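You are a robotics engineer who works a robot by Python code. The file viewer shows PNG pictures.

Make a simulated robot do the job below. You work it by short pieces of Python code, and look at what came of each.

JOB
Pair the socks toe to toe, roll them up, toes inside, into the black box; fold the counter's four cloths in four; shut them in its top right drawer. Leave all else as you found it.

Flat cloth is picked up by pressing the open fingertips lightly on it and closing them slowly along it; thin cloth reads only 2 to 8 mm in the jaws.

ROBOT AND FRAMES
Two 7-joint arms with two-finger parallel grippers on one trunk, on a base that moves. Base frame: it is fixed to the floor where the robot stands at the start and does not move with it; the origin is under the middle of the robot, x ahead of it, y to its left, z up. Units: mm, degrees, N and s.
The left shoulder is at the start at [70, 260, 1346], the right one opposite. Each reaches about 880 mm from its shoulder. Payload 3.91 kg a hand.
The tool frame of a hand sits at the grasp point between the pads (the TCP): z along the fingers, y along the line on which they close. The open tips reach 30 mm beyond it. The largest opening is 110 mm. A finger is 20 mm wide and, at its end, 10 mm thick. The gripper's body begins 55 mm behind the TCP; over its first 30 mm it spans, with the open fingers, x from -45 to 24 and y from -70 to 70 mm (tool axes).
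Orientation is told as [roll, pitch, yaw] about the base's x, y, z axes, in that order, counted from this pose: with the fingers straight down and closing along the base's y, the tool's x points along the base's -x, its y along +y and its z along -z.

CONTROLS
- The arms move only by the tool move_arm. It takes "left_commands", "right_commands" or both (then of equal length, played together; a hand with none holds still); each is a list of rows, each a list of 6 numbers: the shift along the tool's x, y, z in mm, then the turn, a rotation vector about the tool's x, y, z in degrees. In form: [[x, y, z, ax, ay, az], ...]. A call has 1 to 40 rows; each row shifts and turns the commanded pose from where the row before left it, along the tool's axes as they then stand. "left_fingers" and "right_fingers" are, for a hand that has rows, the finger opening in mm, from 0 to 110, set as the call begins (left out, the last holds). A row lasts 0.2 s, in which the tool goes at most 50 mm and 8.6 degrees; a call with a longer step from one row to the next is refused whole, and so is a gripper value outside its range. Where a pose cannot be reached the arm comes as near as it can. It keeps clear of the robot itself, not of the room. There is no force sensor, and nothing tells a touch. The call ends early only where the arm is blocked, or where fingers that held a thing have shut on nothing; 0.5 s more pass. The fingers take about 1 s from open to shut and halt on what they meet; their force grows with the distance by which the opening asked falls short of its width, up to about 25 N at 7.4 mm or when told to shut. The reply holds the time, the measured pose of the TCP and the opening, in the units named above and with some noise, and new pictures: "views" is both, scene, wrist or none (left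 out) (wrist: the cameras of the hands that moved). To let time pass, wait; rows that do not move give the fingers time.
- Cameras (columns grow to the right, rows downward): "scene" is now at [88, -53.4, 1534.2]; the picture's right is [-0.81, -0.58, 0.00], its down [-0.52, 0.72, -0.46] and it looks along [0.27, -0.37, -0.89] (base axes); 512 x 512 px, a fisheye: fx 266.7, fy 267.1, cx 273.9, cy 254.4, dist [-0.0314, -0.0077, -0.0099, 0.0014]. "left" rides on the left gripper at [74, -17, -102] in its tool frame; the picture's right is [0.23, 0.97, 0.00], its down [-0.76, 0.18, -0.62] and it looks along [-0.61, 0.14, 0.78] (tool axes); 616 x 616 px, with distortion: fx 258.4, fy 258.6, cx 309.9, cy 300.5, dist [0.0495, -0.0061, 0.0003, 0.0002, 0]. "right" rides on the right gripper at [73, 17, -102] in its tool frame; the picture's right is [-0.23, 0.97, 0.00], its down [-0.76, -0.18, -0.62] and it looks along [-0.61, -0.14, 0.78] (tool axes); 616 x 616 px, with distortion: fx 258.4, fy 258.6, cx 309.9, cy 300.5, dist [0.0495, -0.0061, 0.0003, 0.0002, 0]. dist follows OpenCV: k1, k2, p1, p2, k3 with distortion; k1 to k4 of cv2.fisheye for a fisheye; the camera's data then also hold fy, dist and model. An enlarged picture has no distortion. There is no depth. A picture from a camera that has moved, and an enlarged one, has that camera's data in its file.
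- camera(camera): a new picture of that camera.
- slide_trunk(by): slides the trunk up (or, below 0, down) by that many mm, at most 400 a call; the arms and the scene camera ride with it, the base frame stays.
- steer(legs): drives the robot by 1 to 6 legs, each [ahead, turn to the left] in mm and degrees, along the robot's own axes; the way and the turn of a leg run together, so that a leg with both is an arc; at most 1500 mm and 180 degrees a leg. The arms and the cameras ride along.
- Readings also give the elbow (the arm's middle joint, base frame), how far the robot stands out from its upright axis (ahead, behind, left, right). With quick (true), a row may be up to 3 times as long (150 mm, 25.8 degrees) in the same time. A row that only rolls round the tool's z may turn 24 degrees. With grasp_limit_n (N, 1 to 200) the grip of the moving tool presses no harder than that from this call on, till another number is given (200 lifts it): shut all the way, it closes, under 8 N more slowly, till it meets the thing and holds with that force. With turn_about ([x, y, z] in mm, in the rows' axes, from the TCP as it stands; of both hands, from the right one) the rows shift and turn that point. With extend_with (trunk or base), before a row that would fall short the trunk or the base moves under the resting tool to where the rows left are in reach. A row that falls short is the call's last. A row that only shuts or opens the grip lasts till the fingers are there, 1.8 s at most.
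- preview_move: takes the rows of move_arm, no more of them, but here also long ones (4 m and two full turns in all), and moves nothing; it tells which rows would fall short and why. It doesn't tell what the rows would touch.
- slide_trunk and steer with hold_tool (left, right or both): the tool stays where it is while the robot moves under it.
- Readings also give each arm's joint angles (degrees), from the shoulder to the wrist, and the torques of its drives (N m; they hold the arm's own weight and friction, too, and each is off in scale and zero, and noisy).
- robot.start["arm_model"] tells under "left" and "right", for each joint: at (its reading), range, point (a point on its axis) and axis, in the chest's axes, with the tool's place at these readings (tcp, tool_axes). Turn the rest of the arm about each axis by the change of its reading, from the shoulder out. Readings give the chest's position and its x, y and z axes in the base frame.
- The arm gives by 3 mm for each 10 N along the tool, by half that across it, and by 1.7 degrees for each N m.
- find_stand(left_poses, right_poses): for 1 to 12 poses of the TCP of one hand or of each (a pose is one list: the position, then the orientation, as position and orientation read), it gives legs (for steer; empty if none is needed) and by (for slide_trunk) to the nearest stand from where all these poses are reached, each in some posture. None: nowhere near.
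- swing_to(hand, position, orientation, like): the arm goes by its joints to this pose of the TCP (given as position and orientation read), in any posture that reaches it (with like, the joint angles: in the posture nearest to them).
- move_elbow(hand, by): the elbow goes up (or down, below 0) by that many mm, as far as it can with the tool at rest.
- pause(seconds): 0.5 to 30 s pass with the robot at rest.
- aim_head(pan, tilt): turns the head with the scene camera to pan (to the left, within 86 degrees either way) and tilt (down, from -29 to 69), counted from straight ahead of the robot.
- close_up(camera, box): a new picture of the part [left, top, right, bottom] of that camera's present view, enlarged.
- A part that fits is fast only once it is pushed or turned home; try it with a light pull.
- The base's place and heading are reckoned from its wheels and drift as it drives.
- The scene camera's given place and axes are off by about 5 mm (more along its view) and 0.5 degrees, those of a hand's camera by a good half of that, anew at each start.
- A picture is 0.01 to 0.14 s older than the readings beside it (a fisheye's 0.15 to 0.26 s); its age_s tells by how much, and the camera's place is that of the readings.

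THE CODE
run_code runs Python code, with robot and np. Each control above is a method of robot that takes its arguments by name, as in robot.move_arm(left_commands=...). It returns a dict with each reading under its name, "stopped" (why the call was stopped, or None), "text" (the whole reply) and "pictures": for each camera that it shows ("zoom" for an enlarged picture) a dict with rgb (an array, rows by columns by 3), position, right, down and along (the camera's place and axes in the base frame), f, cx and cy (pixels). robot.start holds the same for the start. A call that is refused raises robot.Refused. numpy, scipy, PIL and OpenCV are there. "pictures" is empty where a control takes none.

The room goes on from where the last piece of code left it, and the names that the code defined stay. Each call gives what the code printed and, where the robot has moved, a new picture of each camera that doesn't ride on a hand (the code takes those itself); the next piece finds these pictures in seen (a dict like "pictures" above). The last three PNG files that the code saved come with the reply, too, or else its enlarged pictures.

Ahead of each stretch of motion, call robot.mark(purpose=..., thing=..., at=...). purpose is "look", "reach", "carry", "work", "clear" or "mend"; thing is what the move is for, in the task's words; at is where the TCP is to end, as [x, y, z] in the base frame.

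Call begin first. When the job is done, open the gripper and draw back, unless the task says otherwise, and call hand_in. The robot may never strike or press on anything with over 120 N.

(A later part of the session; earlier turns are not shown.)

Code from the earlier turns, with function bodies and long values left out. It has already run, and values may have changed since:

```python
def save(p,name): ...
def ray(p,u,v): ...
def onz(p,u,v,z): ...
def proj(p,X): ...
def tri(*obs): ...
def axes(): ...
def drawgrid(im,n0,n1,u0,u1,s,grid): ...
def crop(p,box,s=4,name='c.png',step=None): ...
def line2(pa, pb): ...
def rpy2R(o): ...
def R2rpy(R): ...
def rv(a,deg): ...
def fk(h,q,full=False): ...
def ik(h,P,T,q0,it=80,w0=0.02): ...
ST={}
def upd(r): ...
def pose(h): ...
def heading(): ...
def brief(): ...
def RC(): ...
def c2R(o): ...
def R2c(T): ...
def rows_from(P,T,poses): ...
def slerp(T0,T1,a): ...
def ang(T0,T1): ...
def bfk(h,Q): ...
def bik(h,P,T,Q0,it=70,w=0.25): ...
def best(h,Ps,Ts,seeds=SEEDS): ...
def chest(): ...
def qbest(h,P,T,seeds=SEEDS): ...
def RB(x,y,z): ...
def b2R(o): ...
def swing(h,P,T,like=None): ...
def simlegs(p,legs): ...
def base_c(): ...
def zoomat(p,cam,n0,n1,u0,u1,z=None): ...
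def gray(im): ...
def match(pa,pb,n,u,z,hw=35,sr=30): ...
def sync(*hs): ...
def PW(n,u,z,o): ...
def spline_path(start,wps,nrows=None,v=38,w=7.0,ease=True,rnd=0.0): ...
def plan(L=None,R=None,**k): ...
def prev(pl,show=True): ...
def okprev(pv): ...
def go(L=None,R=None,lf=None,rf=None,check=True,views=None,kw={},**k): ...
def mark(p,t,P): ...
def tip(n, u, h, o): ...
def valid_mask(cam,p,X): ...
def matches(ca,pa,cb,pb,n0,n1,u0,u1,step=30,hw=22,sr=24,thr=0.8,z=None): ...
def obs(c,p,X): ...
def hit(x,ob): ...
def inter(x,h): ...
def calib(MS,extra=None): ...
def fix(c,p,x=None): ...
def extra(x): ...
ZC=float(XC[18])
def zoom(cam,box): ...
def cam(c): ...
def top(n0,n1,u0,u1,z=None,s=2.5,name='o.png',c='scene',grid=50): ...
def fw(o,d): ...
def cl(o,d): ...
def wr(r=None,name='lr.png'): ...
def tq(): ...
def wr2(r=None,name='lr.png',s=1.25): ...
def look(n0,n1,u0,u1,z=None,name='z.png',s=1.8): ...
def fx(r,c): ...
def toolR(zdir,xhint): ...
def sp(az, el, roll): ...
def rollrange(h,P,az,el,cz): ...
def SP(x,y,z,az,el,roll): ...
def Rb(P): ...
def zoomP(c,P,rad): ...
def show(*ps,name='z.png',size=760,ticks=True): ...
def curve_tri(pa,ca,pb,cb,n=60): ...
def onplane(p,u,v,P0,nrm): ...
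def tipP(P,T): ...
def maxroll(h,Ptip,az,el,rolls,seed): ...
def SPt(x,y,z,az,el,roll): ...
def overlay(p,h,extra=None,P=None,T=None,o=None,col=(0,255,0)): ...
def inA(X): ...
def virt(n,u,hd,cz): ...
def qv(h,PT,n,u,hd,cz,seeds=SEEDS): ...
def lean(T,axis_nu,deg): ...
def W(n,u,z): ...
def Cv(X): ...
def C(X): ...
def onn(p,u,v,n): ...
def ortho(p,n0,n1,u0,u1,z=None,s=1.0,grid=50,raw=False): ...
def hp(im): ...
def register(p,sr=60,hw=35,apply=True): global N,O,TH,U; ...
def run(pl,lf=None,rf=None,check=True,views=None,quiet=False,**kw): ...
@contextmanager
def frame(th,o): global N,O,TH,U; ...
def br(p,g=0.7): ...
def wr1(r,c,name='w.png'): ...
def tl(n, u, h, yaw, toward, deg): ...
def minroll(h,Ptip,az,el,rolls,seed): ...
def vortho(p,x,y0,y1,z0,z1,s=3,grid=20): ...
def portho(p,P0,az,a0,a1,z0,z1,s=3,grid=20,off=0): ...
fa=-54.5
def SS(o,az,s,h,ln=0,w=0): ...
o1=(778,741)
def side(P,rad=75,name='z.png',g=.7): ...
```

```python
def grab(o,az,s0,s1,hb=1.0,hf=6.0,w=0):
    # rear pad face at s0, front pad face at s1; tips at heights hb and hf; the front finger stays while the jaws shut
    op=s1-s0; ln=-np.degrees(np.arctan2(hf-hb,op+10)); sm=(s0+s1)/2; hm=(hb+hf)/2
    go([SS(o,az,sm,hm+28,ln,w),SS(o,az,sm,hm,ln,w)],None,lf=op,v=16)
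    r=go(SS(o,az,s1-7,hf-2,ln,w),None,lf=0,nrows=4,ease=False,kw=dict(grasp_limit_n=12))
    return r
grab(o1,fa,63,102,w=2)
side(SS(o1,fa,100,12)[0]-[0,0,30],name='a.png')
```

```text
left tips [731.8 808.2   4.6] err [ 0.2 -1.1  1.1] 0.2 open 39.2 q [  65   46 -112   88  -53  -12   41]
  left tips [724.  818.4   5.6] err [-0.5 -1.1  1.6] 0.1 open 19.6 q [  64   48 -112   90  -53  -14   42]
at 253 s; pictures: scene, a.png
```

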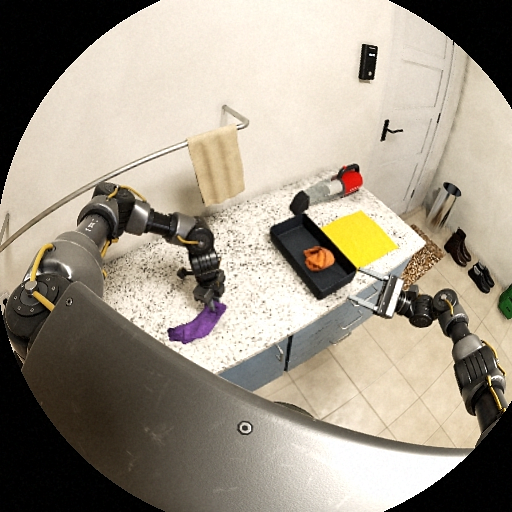

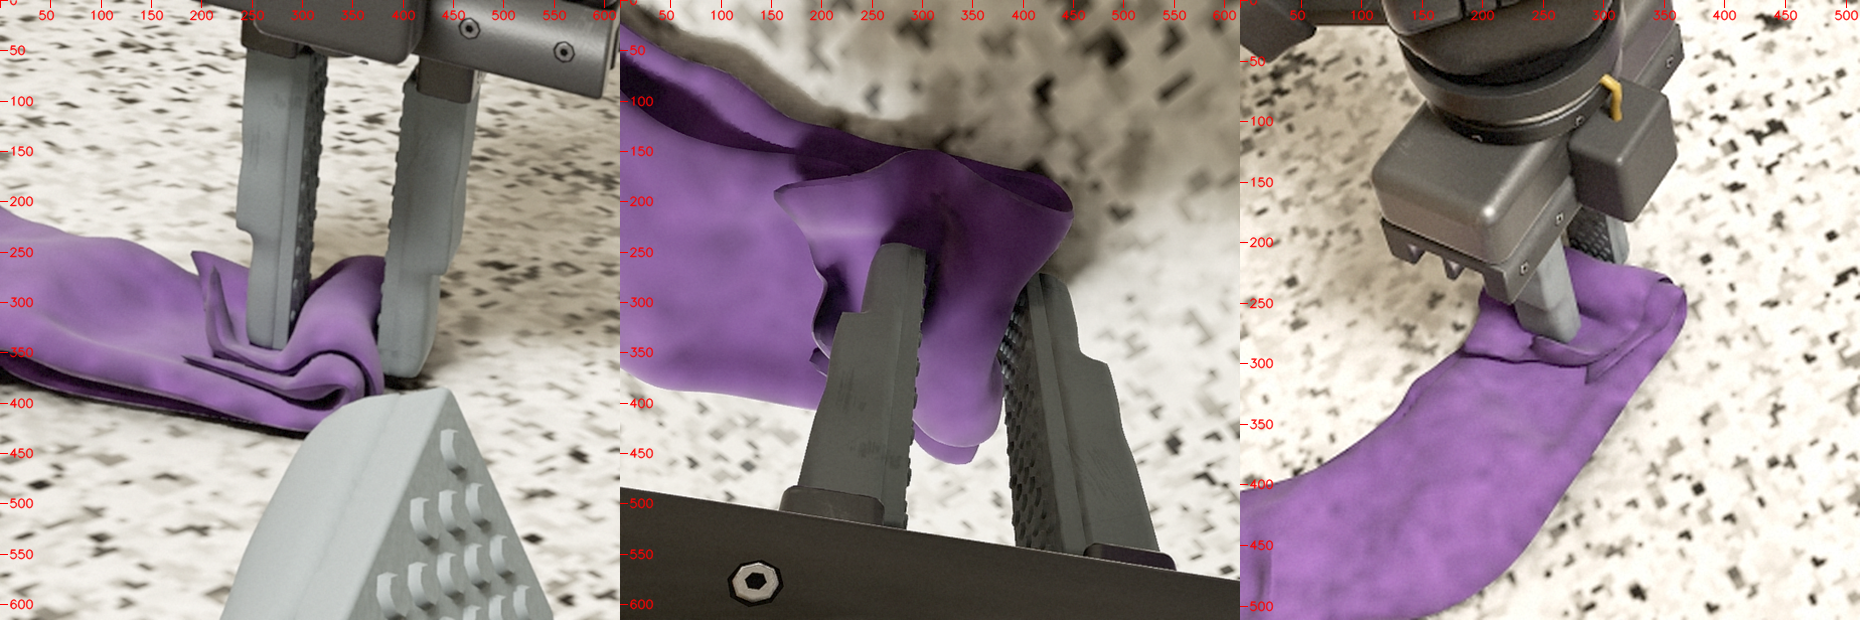

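```python
r=go(SS(o1,fa,97,6,-3,2),None,lf=0,nrows=2,ease=False,kw=dict(grasp_limit_n=20))
side(SS(o1,fa,100,12)[0]-[0,0,30],name='b.png')
r=go([SS(o1,fa,103,26,10,2),SS(o1,fa,122,42,28,2),SS(o1,fa,146,37,45,2),SS(o1,fa,158,21,52,2)],None,v=14,w=7)
side(SS(o1,fa,145,15)[0]-[0,0,30],name='a.png')
```

```text
left tips [723.2 819.7   7. ] err [-0.1 -1.5  1. ] 0.1 open 6.0 q [  64   50 -112   94  -51  -17   42]
  left tips [688.2 869.4  20.8] err [ 0.3 -1.4 -0.2] 0.2 open 5.6 q [  18   55 -115  104   73  -35  -36]
at 256 s; pictures: scene, b.png, a.png
```

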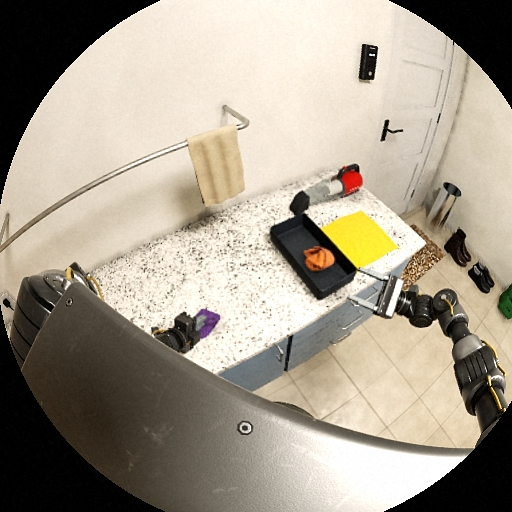

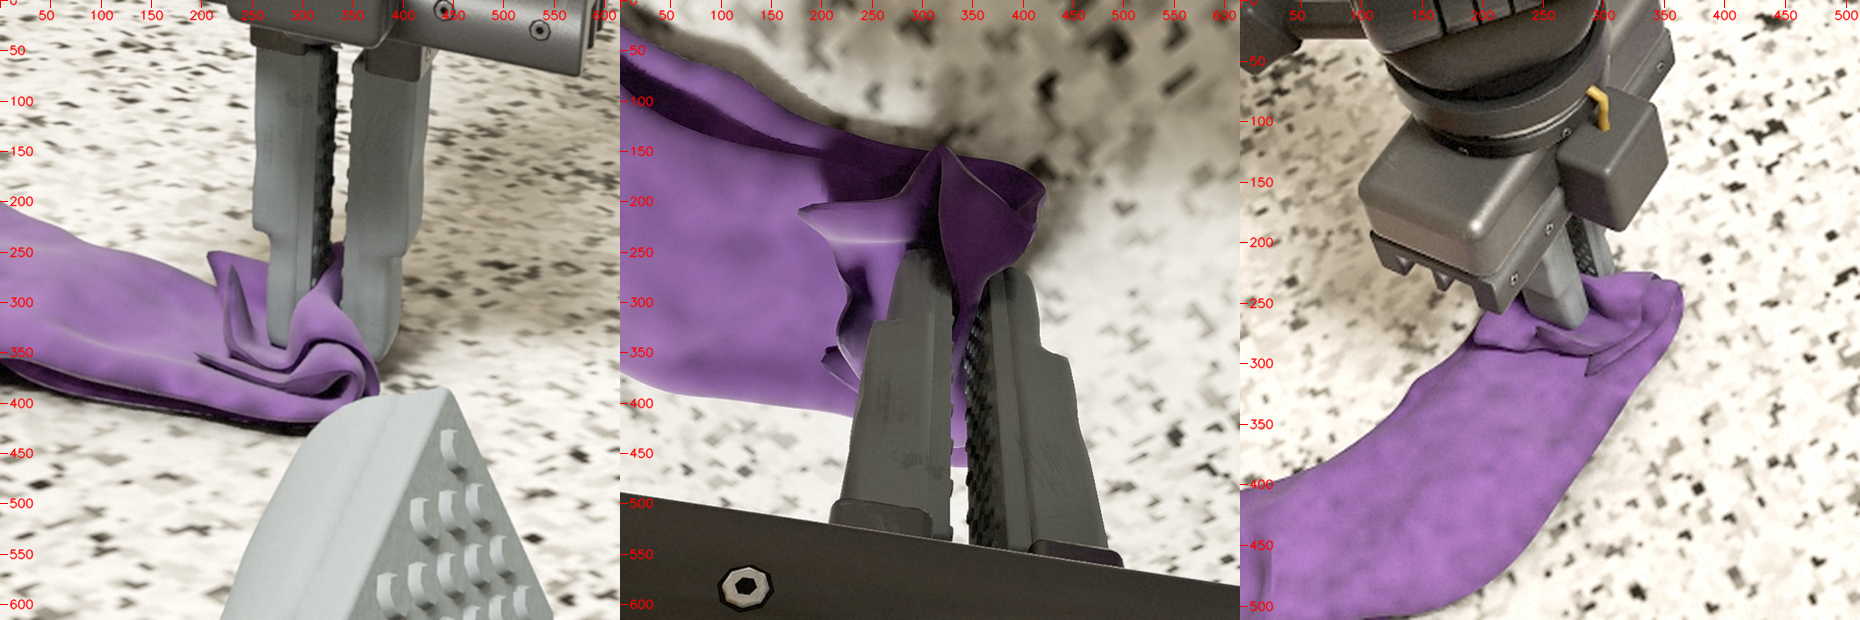

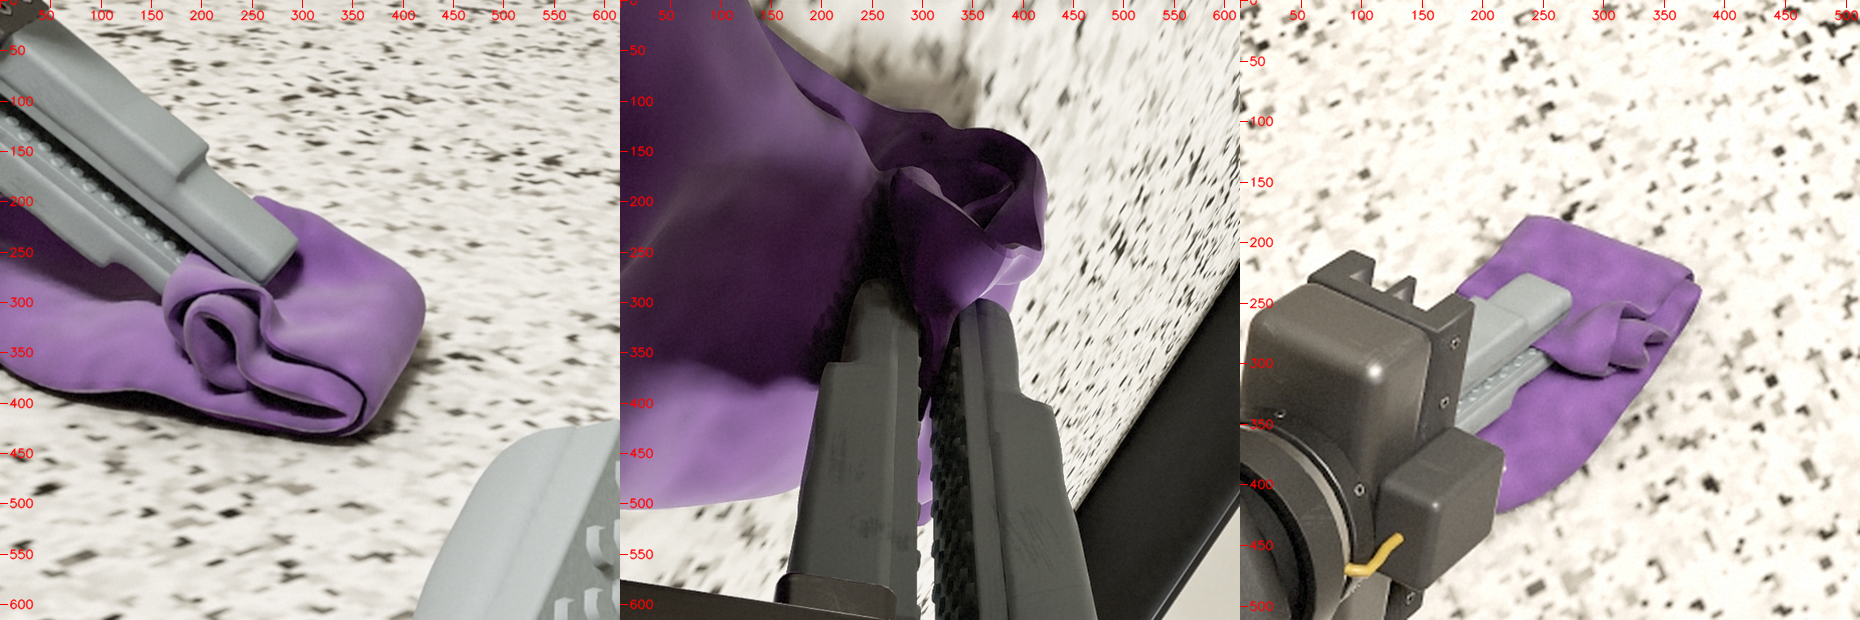

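```python
def letgo(o,az,s,h,w=0,op=18,back=15):
    go(SS(o,az,s+3,h+5,52,w),None,lf=op,nrows=2)
    return go([SS(o,az,s+26,h+17,50,w),SS(o,az,s+20,h+48,30,w),SS(o,az,s-back,h+48,0,w)],None,v=20,w=8)
letgo(o1,fa,158,21,2)
side(SS(o1,fa,148,12)[0]-[0,0,30],name='a.png'); Za=top(600,820,740,1060,ZC+10,2.6)
```

```text
left tips [686.3 872.5  25.6] err [ 0.1 -0.8 -0.4] 0.2 open 18.4 q [  15   56 -110  106   71  -34  -38]
  left tips [696.4 857.1  69.3] err [-0.2 -1.2  0.3] 0.5 open 18.4 q [  61   60 -102  114  -60  -28   49]
at 260 s; pictures: scene, a.png, o.png
```

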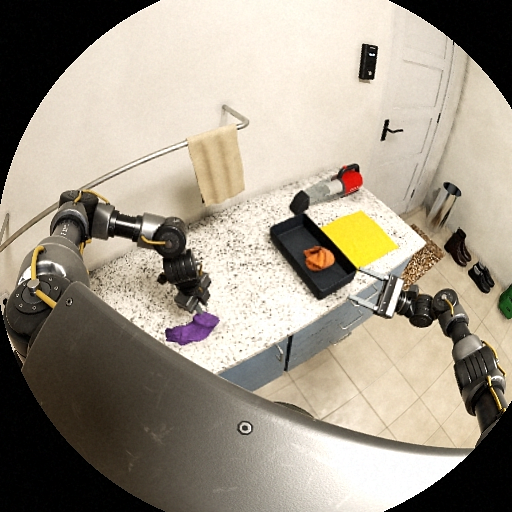

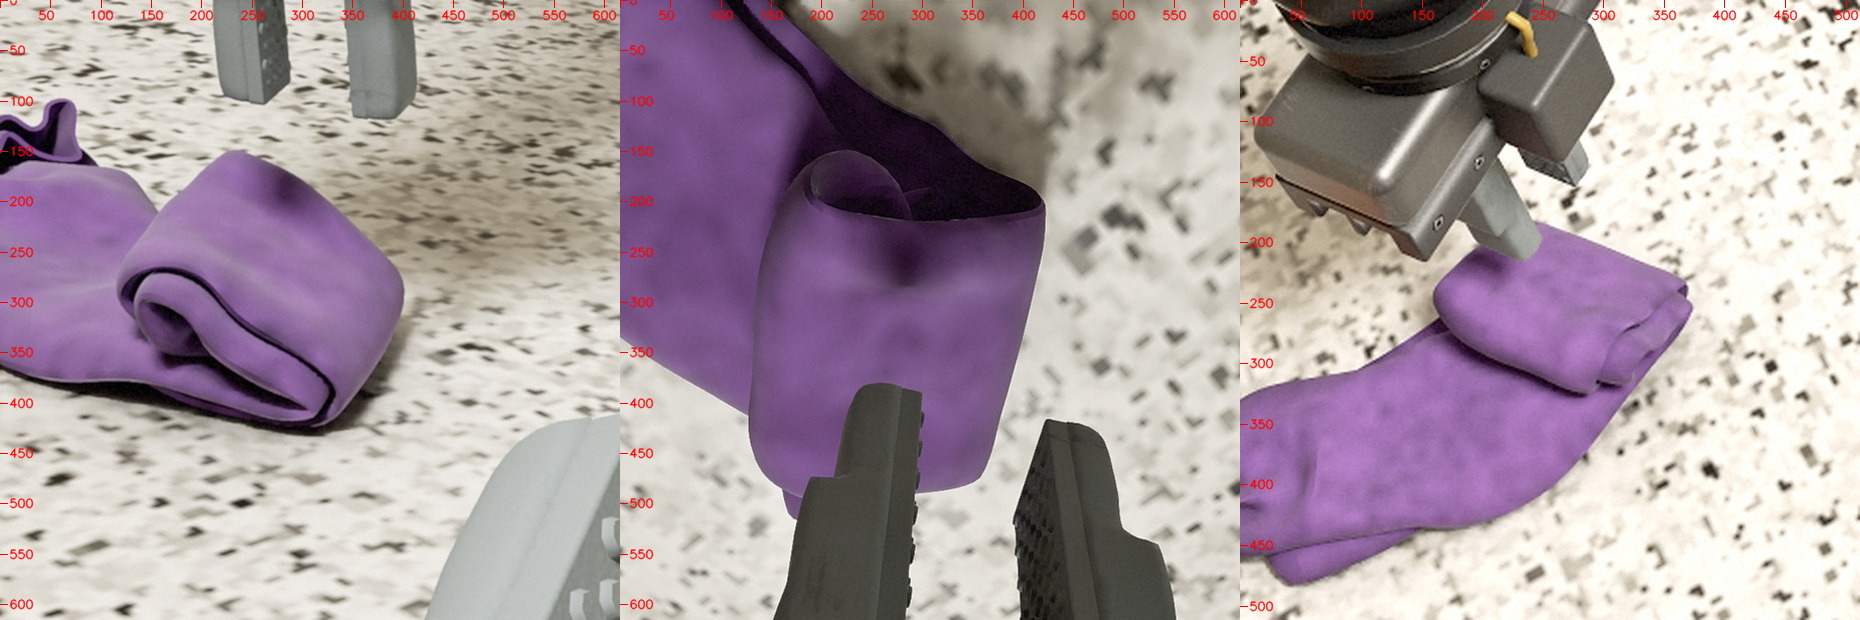

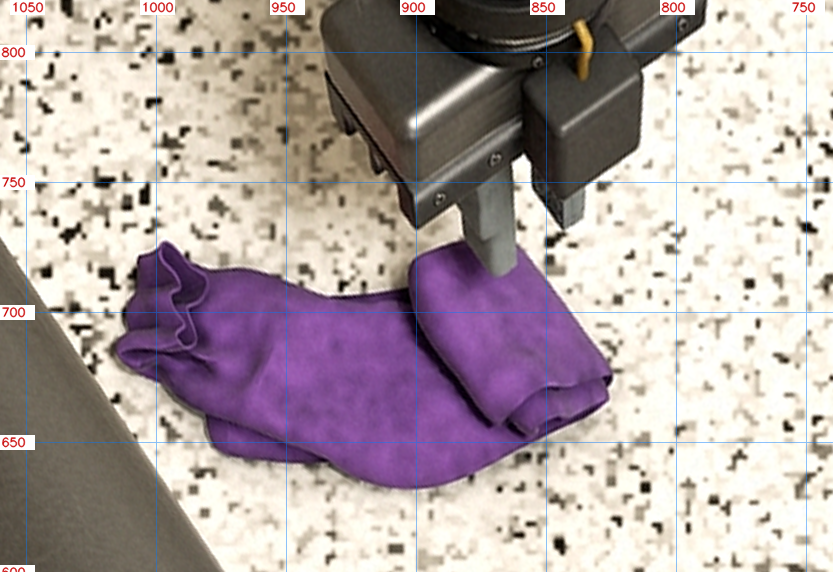

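```python
def grab(o,az,s0,s1,hb=1.0,hf=7.0,w=0):
    op=s1-s0; ln=-np.degrees(np.arctan2(hf-hb,op+10)); sm=(s0+s1)/2; hm=(hb+hf)/2
    go([SS(o,az,sm,hm+32,ln,w),SS(o,az,sm,hm,ln,w)],None,lf=op,v=16)
    return go([SS(o,az,s1-14,hf-2.5,ln,w),SS(o,az,s1-6,hf-1,ln/2,w)],None,lf=0,nrows=5,ease=False,kw=dict(grasp_limit_n=20))
o2=(697,842); a2=-55
grab(o2,a2,-8,31)
side(SS(o2,a2,28,12)[0]-[0,0,30],name='b.png')
o3=(678,925); a3=-97
assert 4<ST['left_opening']<14
r=go([SS(o2,a2,31,28,10),tl(678,890,46,-162,-72,28),tl(677,913,41,-180,-90,45),SS(o3,a3,0,24,52)],None,v=14,w=7)
side(SS(o3,a3,-12,15)[0]-[0,0,30],name='a.png')
```

```text
left tips [689.4 850.5   7.8] err [-1.  -1.   3.8] 0.2 open 39.6 q [  57   51 -103   98  -58  -20   44]
  left tips [681.9 860.8   9.9] err [-0.7 -1.6  3.9] 0.2 open 6.0 q [  55   54 -103  103  -55  -26   44]
  left tips [677.8 924.1  23.8] err [-0.3 -0.9 -0.2] 0.4 open 5.2 q [  20   70 -113   95   43   10  -39]
at 266 s; pictures: scene, b.png, a.png
```

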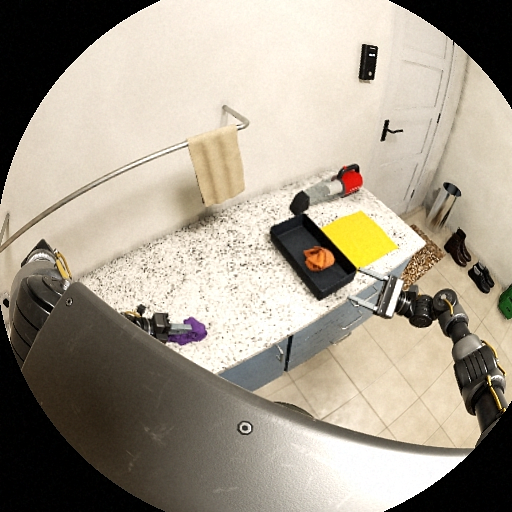

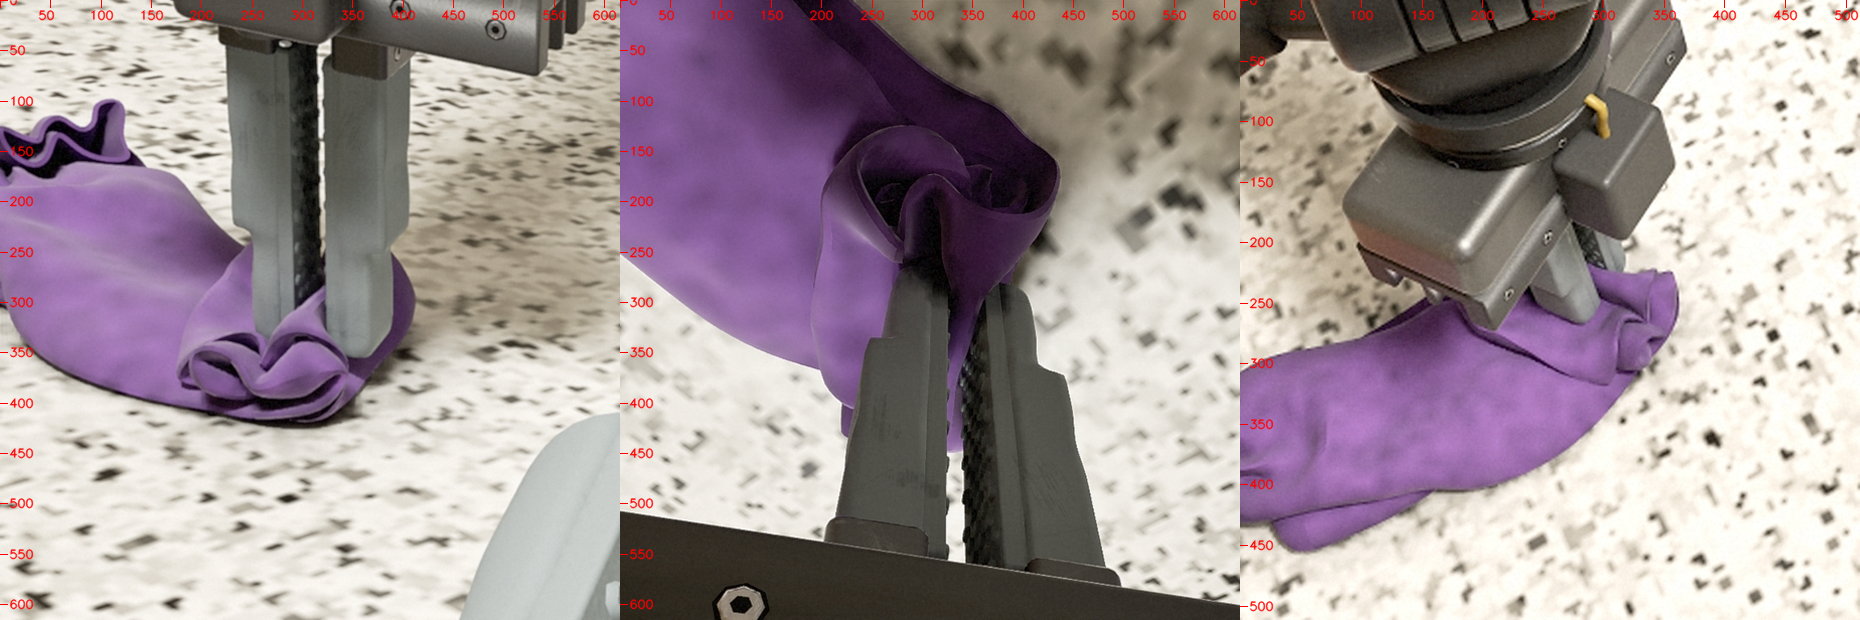

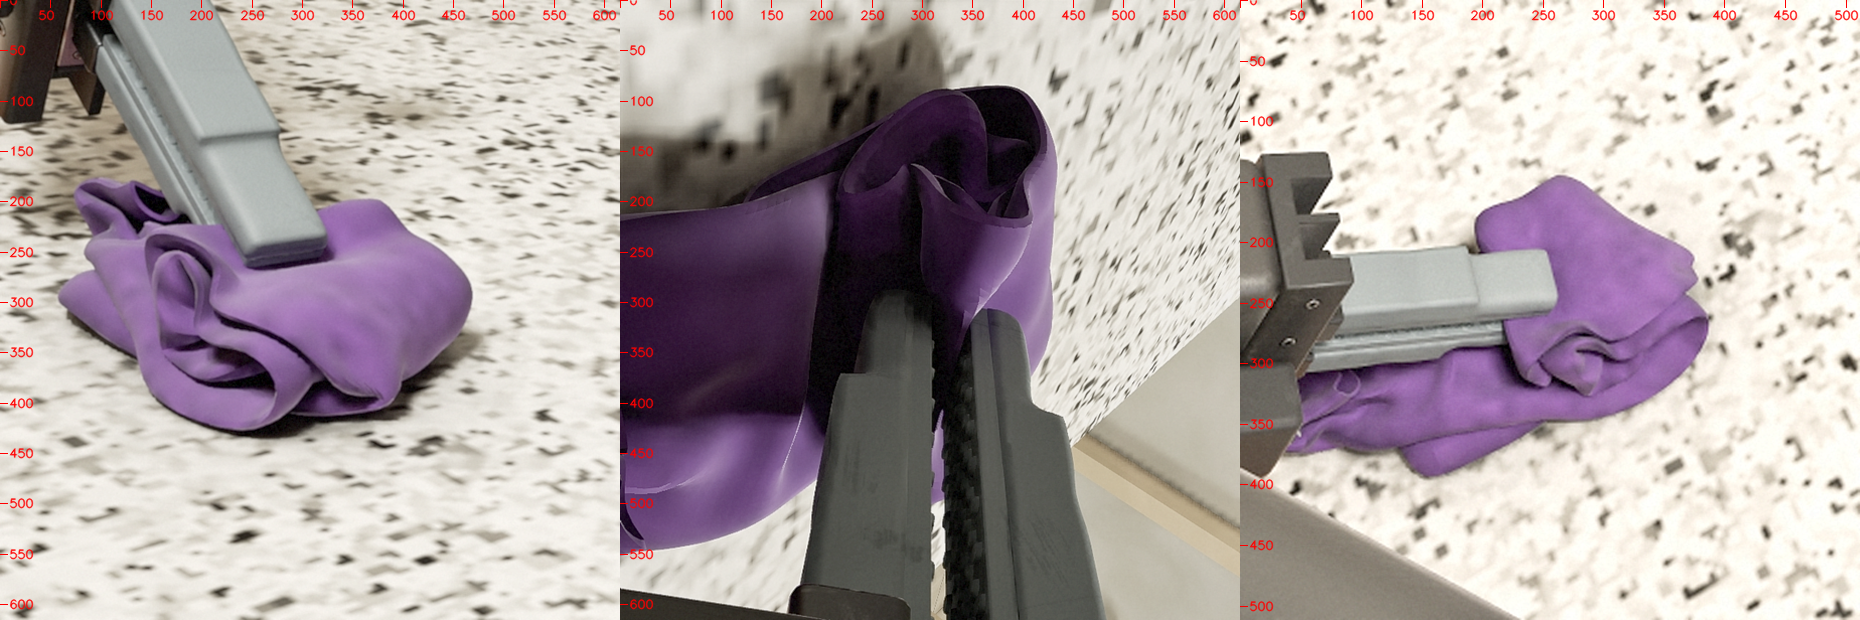

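```python
r=go(SS(o3,a3,8,23,52),None,nrows=2)
letgo(o3,a3,8,23,0,back=25)
side(SS(o3,a3,-5,12)[0]-[0,0,30],name='a.png'); Za=top(600,800,800,1060,ZC+12,3)
```

```text
left tips [678.6 932.6  22.6] err [-0.5 -0.3 -0.4] 0.4 open 5.2 q [  20   71 -113   94   44   10  -39]
  left tips [678.9 935.4  27.6] err [-0.5 -0.6 -0.4] 0.1 open 18.0 q [  20   72 -113   95   44   10  -39]
  left tips [675.3 906.2  70.4] err [-0.6 -1.8 -0.6] 0.3 open 18.0 q [  58   66 -104  121  -56  -32    6]
at 270 s; pictures: scene, a.png, o.png
```

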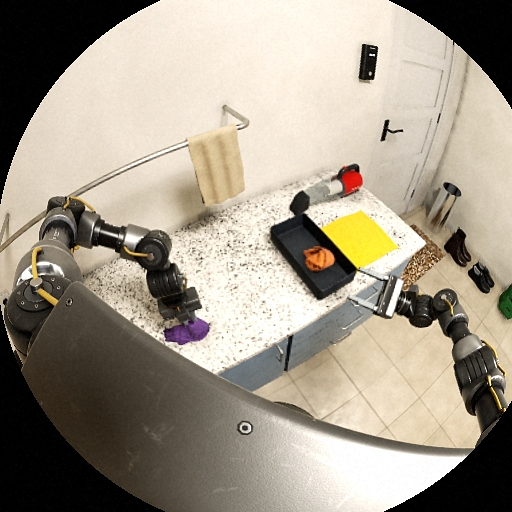

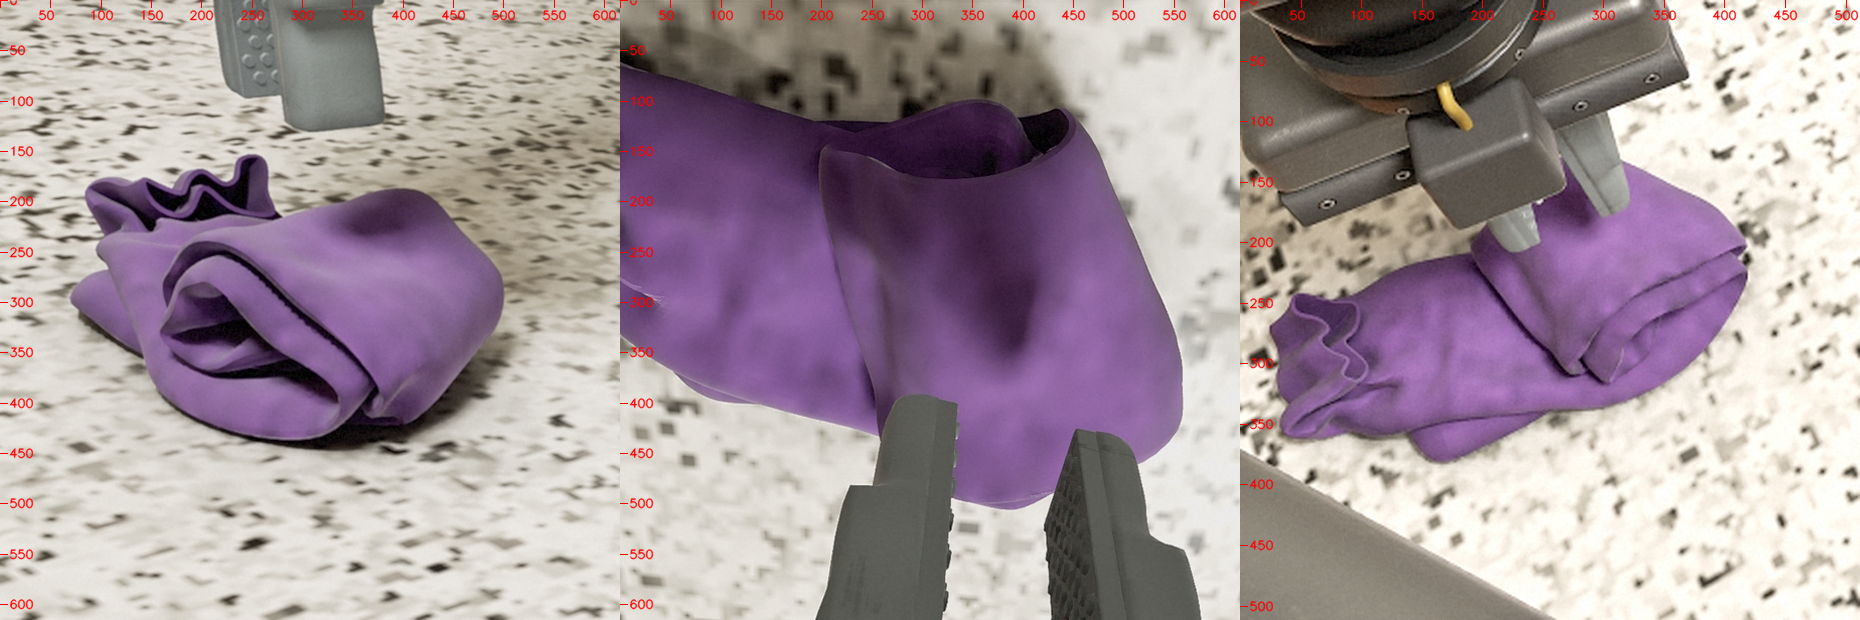

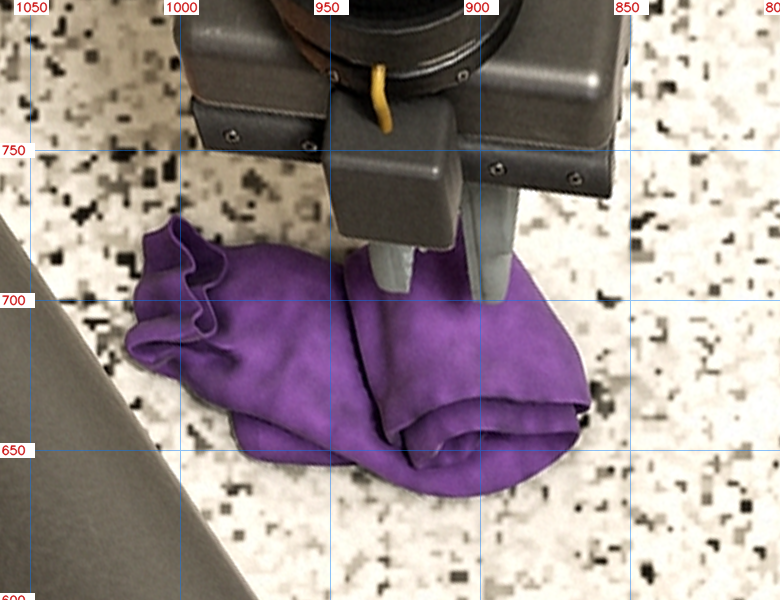

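```python
o4=(682,874); a4=-75
grab(o4,a4,-9,36,hf=11)
side(SS(o4,a4,30,12)[0]-[0,0,30],name='b.png')
o5=(684,978); a5=-95
assert 4<ST['left_opening']<18
r=go([SS(o4,a4,37,32,10),tl(678,937,52,-172,-82,28),tl(682,964,48,-182,-92,42),SS(o5,a5,0,32,48)],None,v=14,w=7)
side(SS(o5,a5,-12,15)[0]-[0,0,30],name='a.png')
```

```text
left tips [677.4 885.8   7.1] err [-1.2 -1.4  1.1] 0.4 open 45.2 q [  55   52 -103  101  -62  -24   28]
  left tips [672.7 901.5  11. ] err [-1.4 -1.4  1. ] 0.1 open 9.2 q [  52   57 -103  108  -56  -29   25]
  left tips [683.7 977.9  31.6] err [-0.4 -0.1 -0.4] 0.3 open 8.0 q [  17   75 -113   97   45    9  -39]
at 277 s; pictures: scene, b.png, a.png
```

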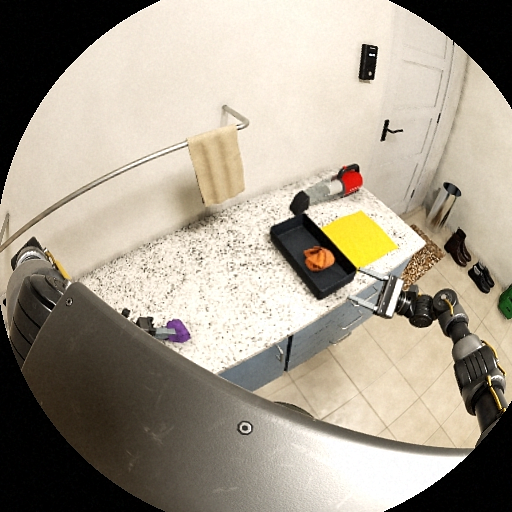

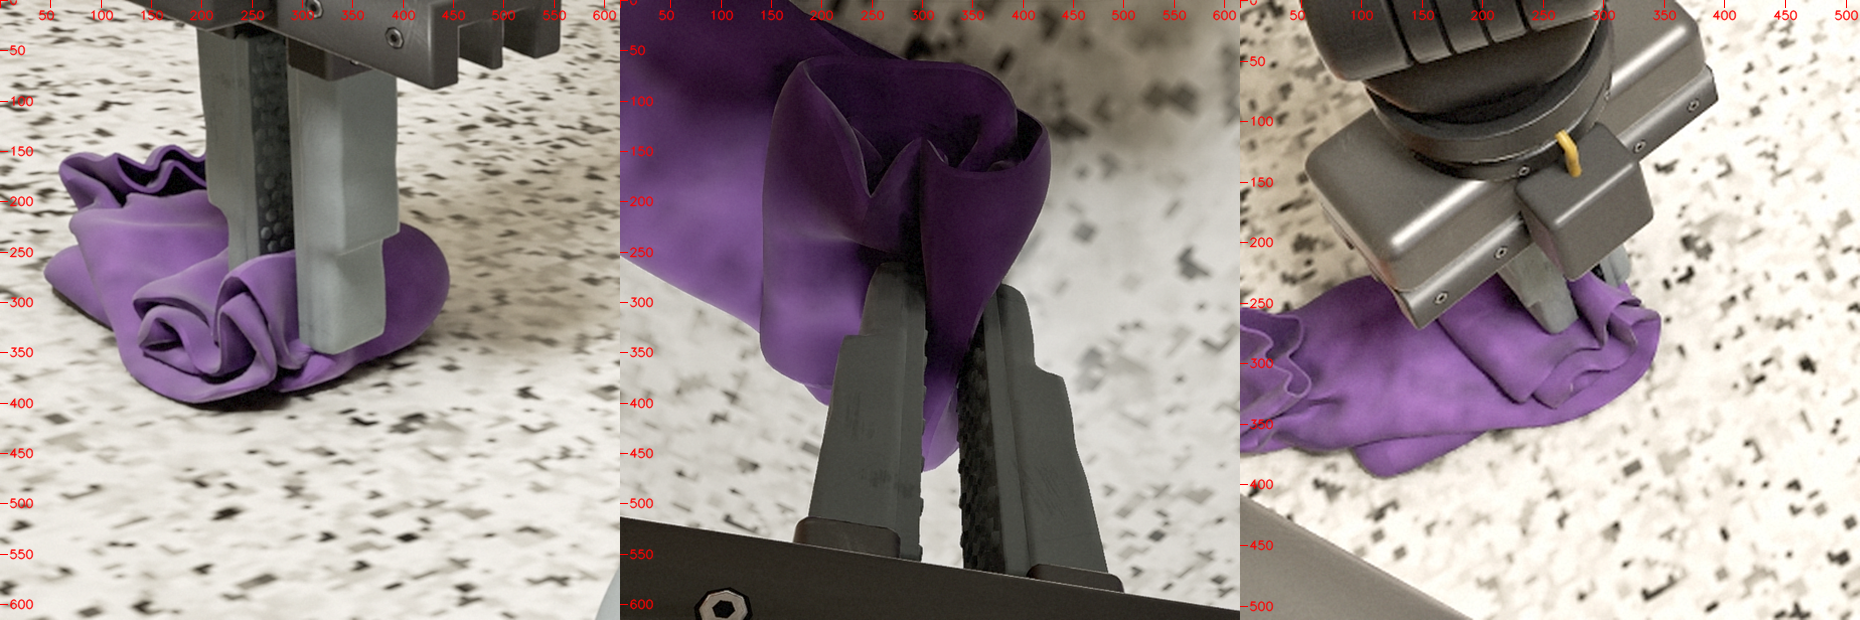

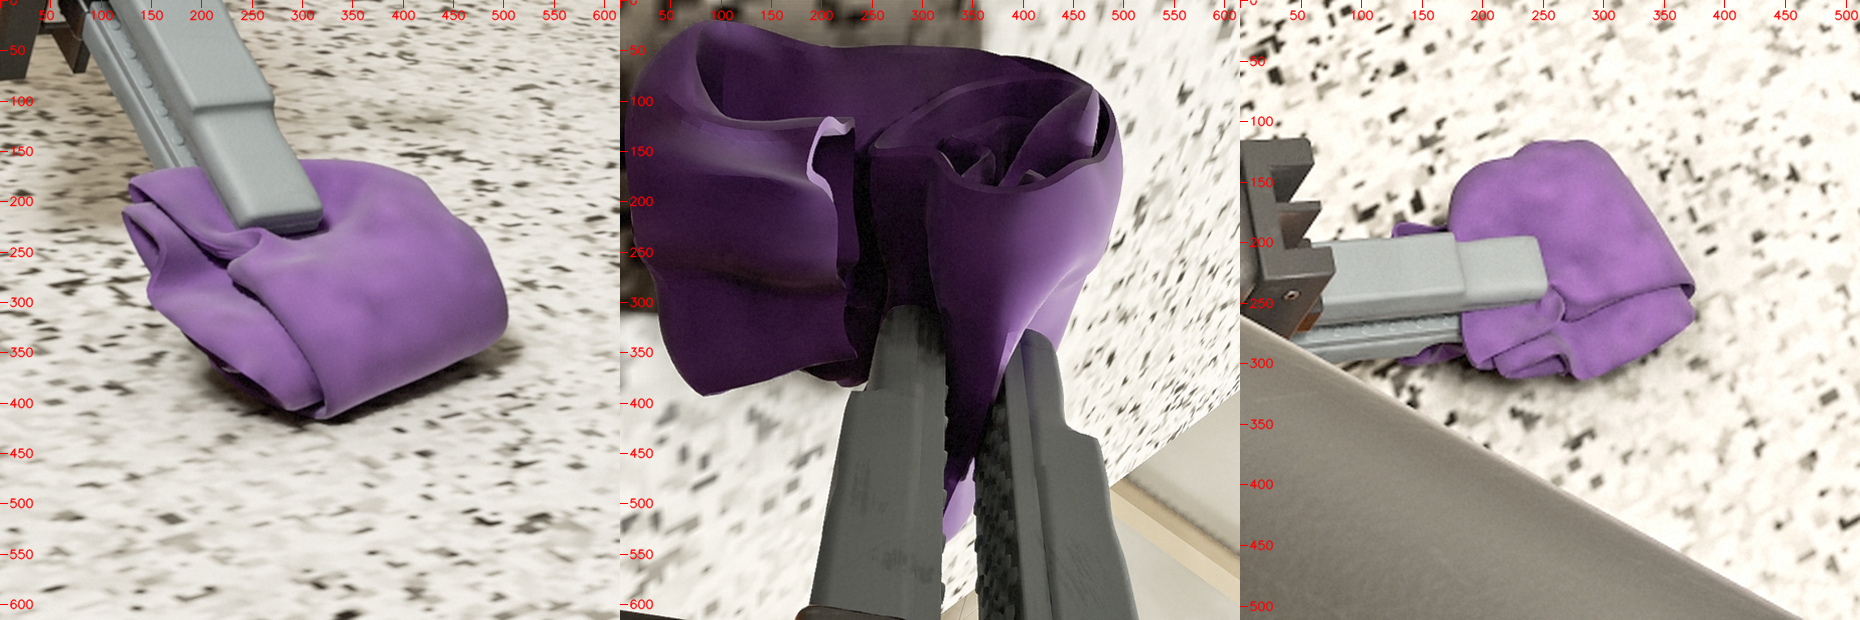

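```python
r=go(SS(o5,a5,3,25,48),None,lf=18,nrows=2)
r=go([SS(o5,a5,16,20,46),SS(o5,a5,62,20,42),SS(o5,a5,72,45,32),SS(o5,a5,35,78,10),SS(o5,a5,0,80,0)],None,v=18,w=8)
side(SS(o5,a5,5,12)[0]-[0,0,30],name='a.png'); Za=top(600,800,880,1100,ZC+15,3)
save(ortho(cam('left'),600,800,880,1100,ZC+15,3),'o2.png')
```

```text
left tips [683.  980.8  24.5] err [-1.3 -0.2 -0.5] 0.3 open 18.0 q [  16   74 -113   95   45   10  -39]
  left tips [683.5 977.7  79.4] err [-0.5 -0.3 -0.6] 0.1 open 18.0 q [ 44  77 -94 124 -51 -33  -4]
at 281 s; pictures: scene, a.png, o.png, o2.png
```

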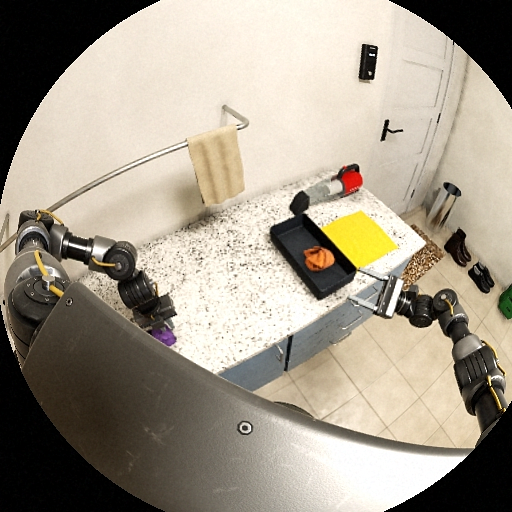

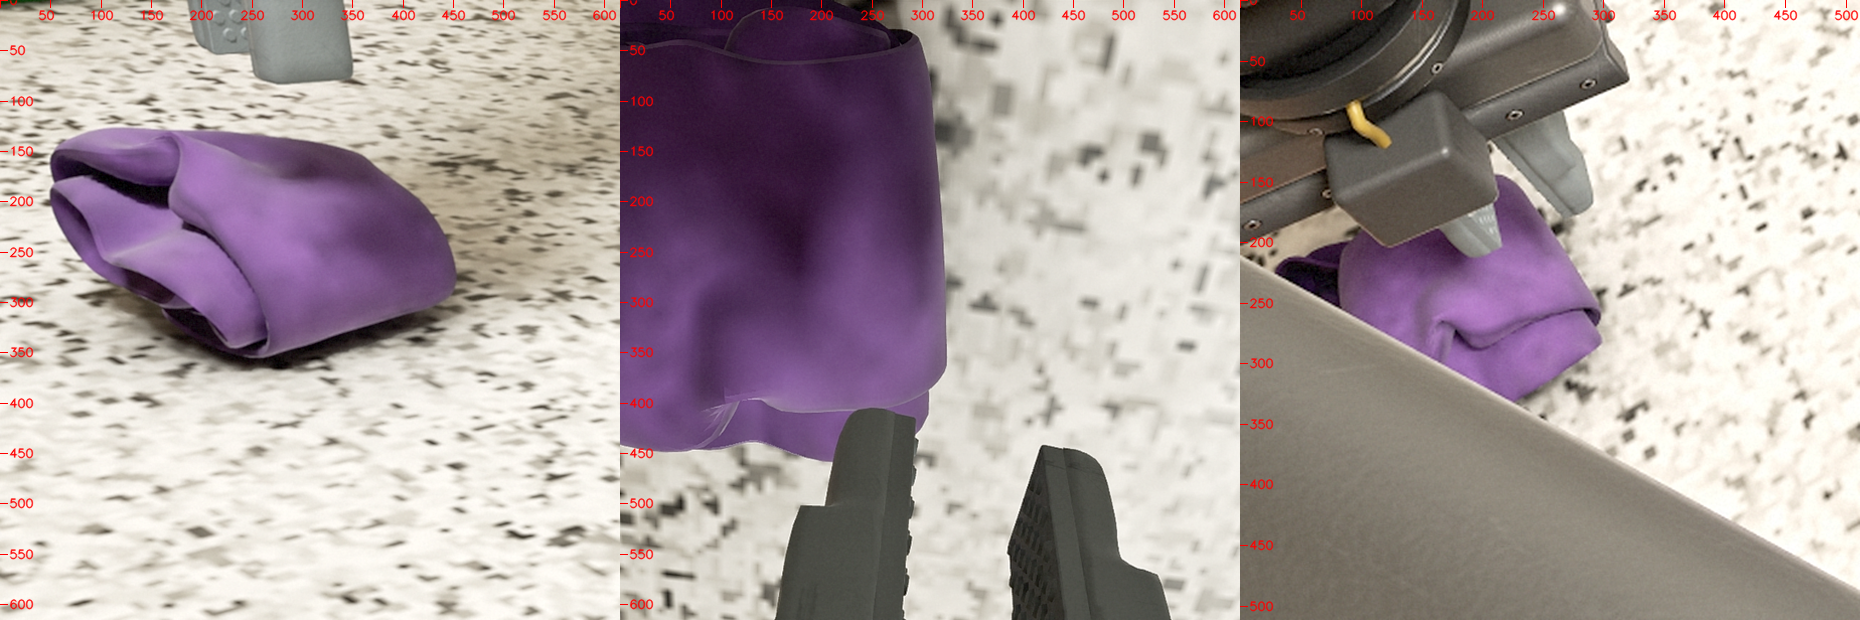

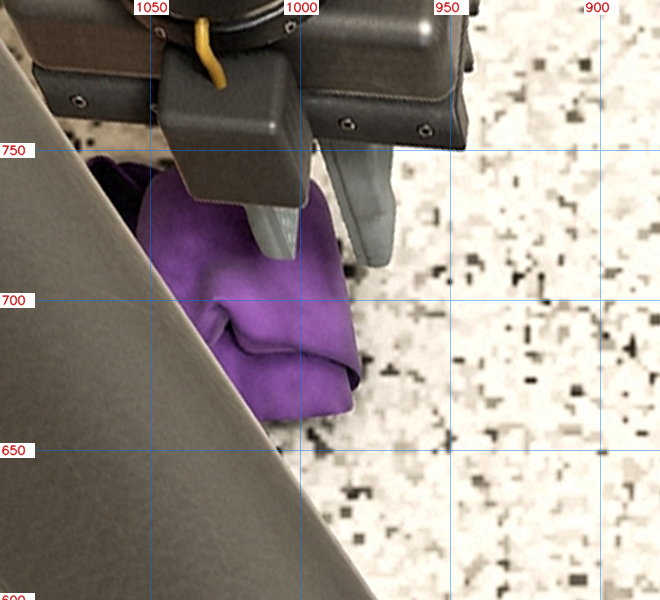

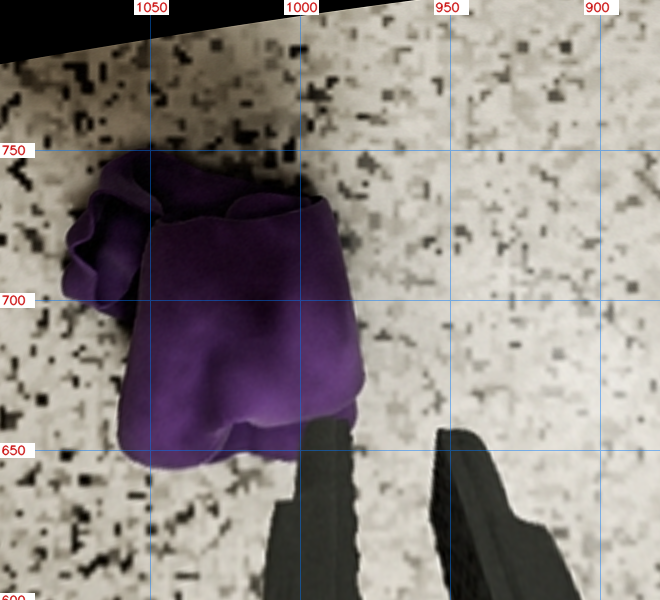

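```python
o6=(694,983); a6=-85
mark("reach","purple roll",SS(o6,a6,22,8))
grab(o6,a6,-9,52,hf=15)
side(SS(o6,a6,40,12)[0]-[0,0,30],name='b.png')
assert 6<ST['left_opening']<26
mark("carry","purple roll",W(815,445,ZC+55))
r=go([SS(o6,a6,48,45,8),SS(o6,a6,40,110,15)],None,v=18,w=7)
side(SS(o6,a6,40,90)[0]-[0,0,30],rad=85,name='a.png')
```

```text
left tips [ 691.1 1005.1    7.6] err [-1.1  0.6 -0.4] 0.2 open 60.8 q [ 43  67 -99 109 -55 -31   7]
  left tips [ 688.9 1029.3   13.6] err [-1.1  0.4 -0.4] 0.0 open 17.6 q [ 38  74 -99 113 -42 -32  -2]
  left tips [ 689.5 1023.1  109.9] err [-1.   0.3 -0.1] 0.2 open 14.4 q [ 30  95 -99 128  -8 -26 -24]
at 287 s; pictures: scene, b.png, a.png
```

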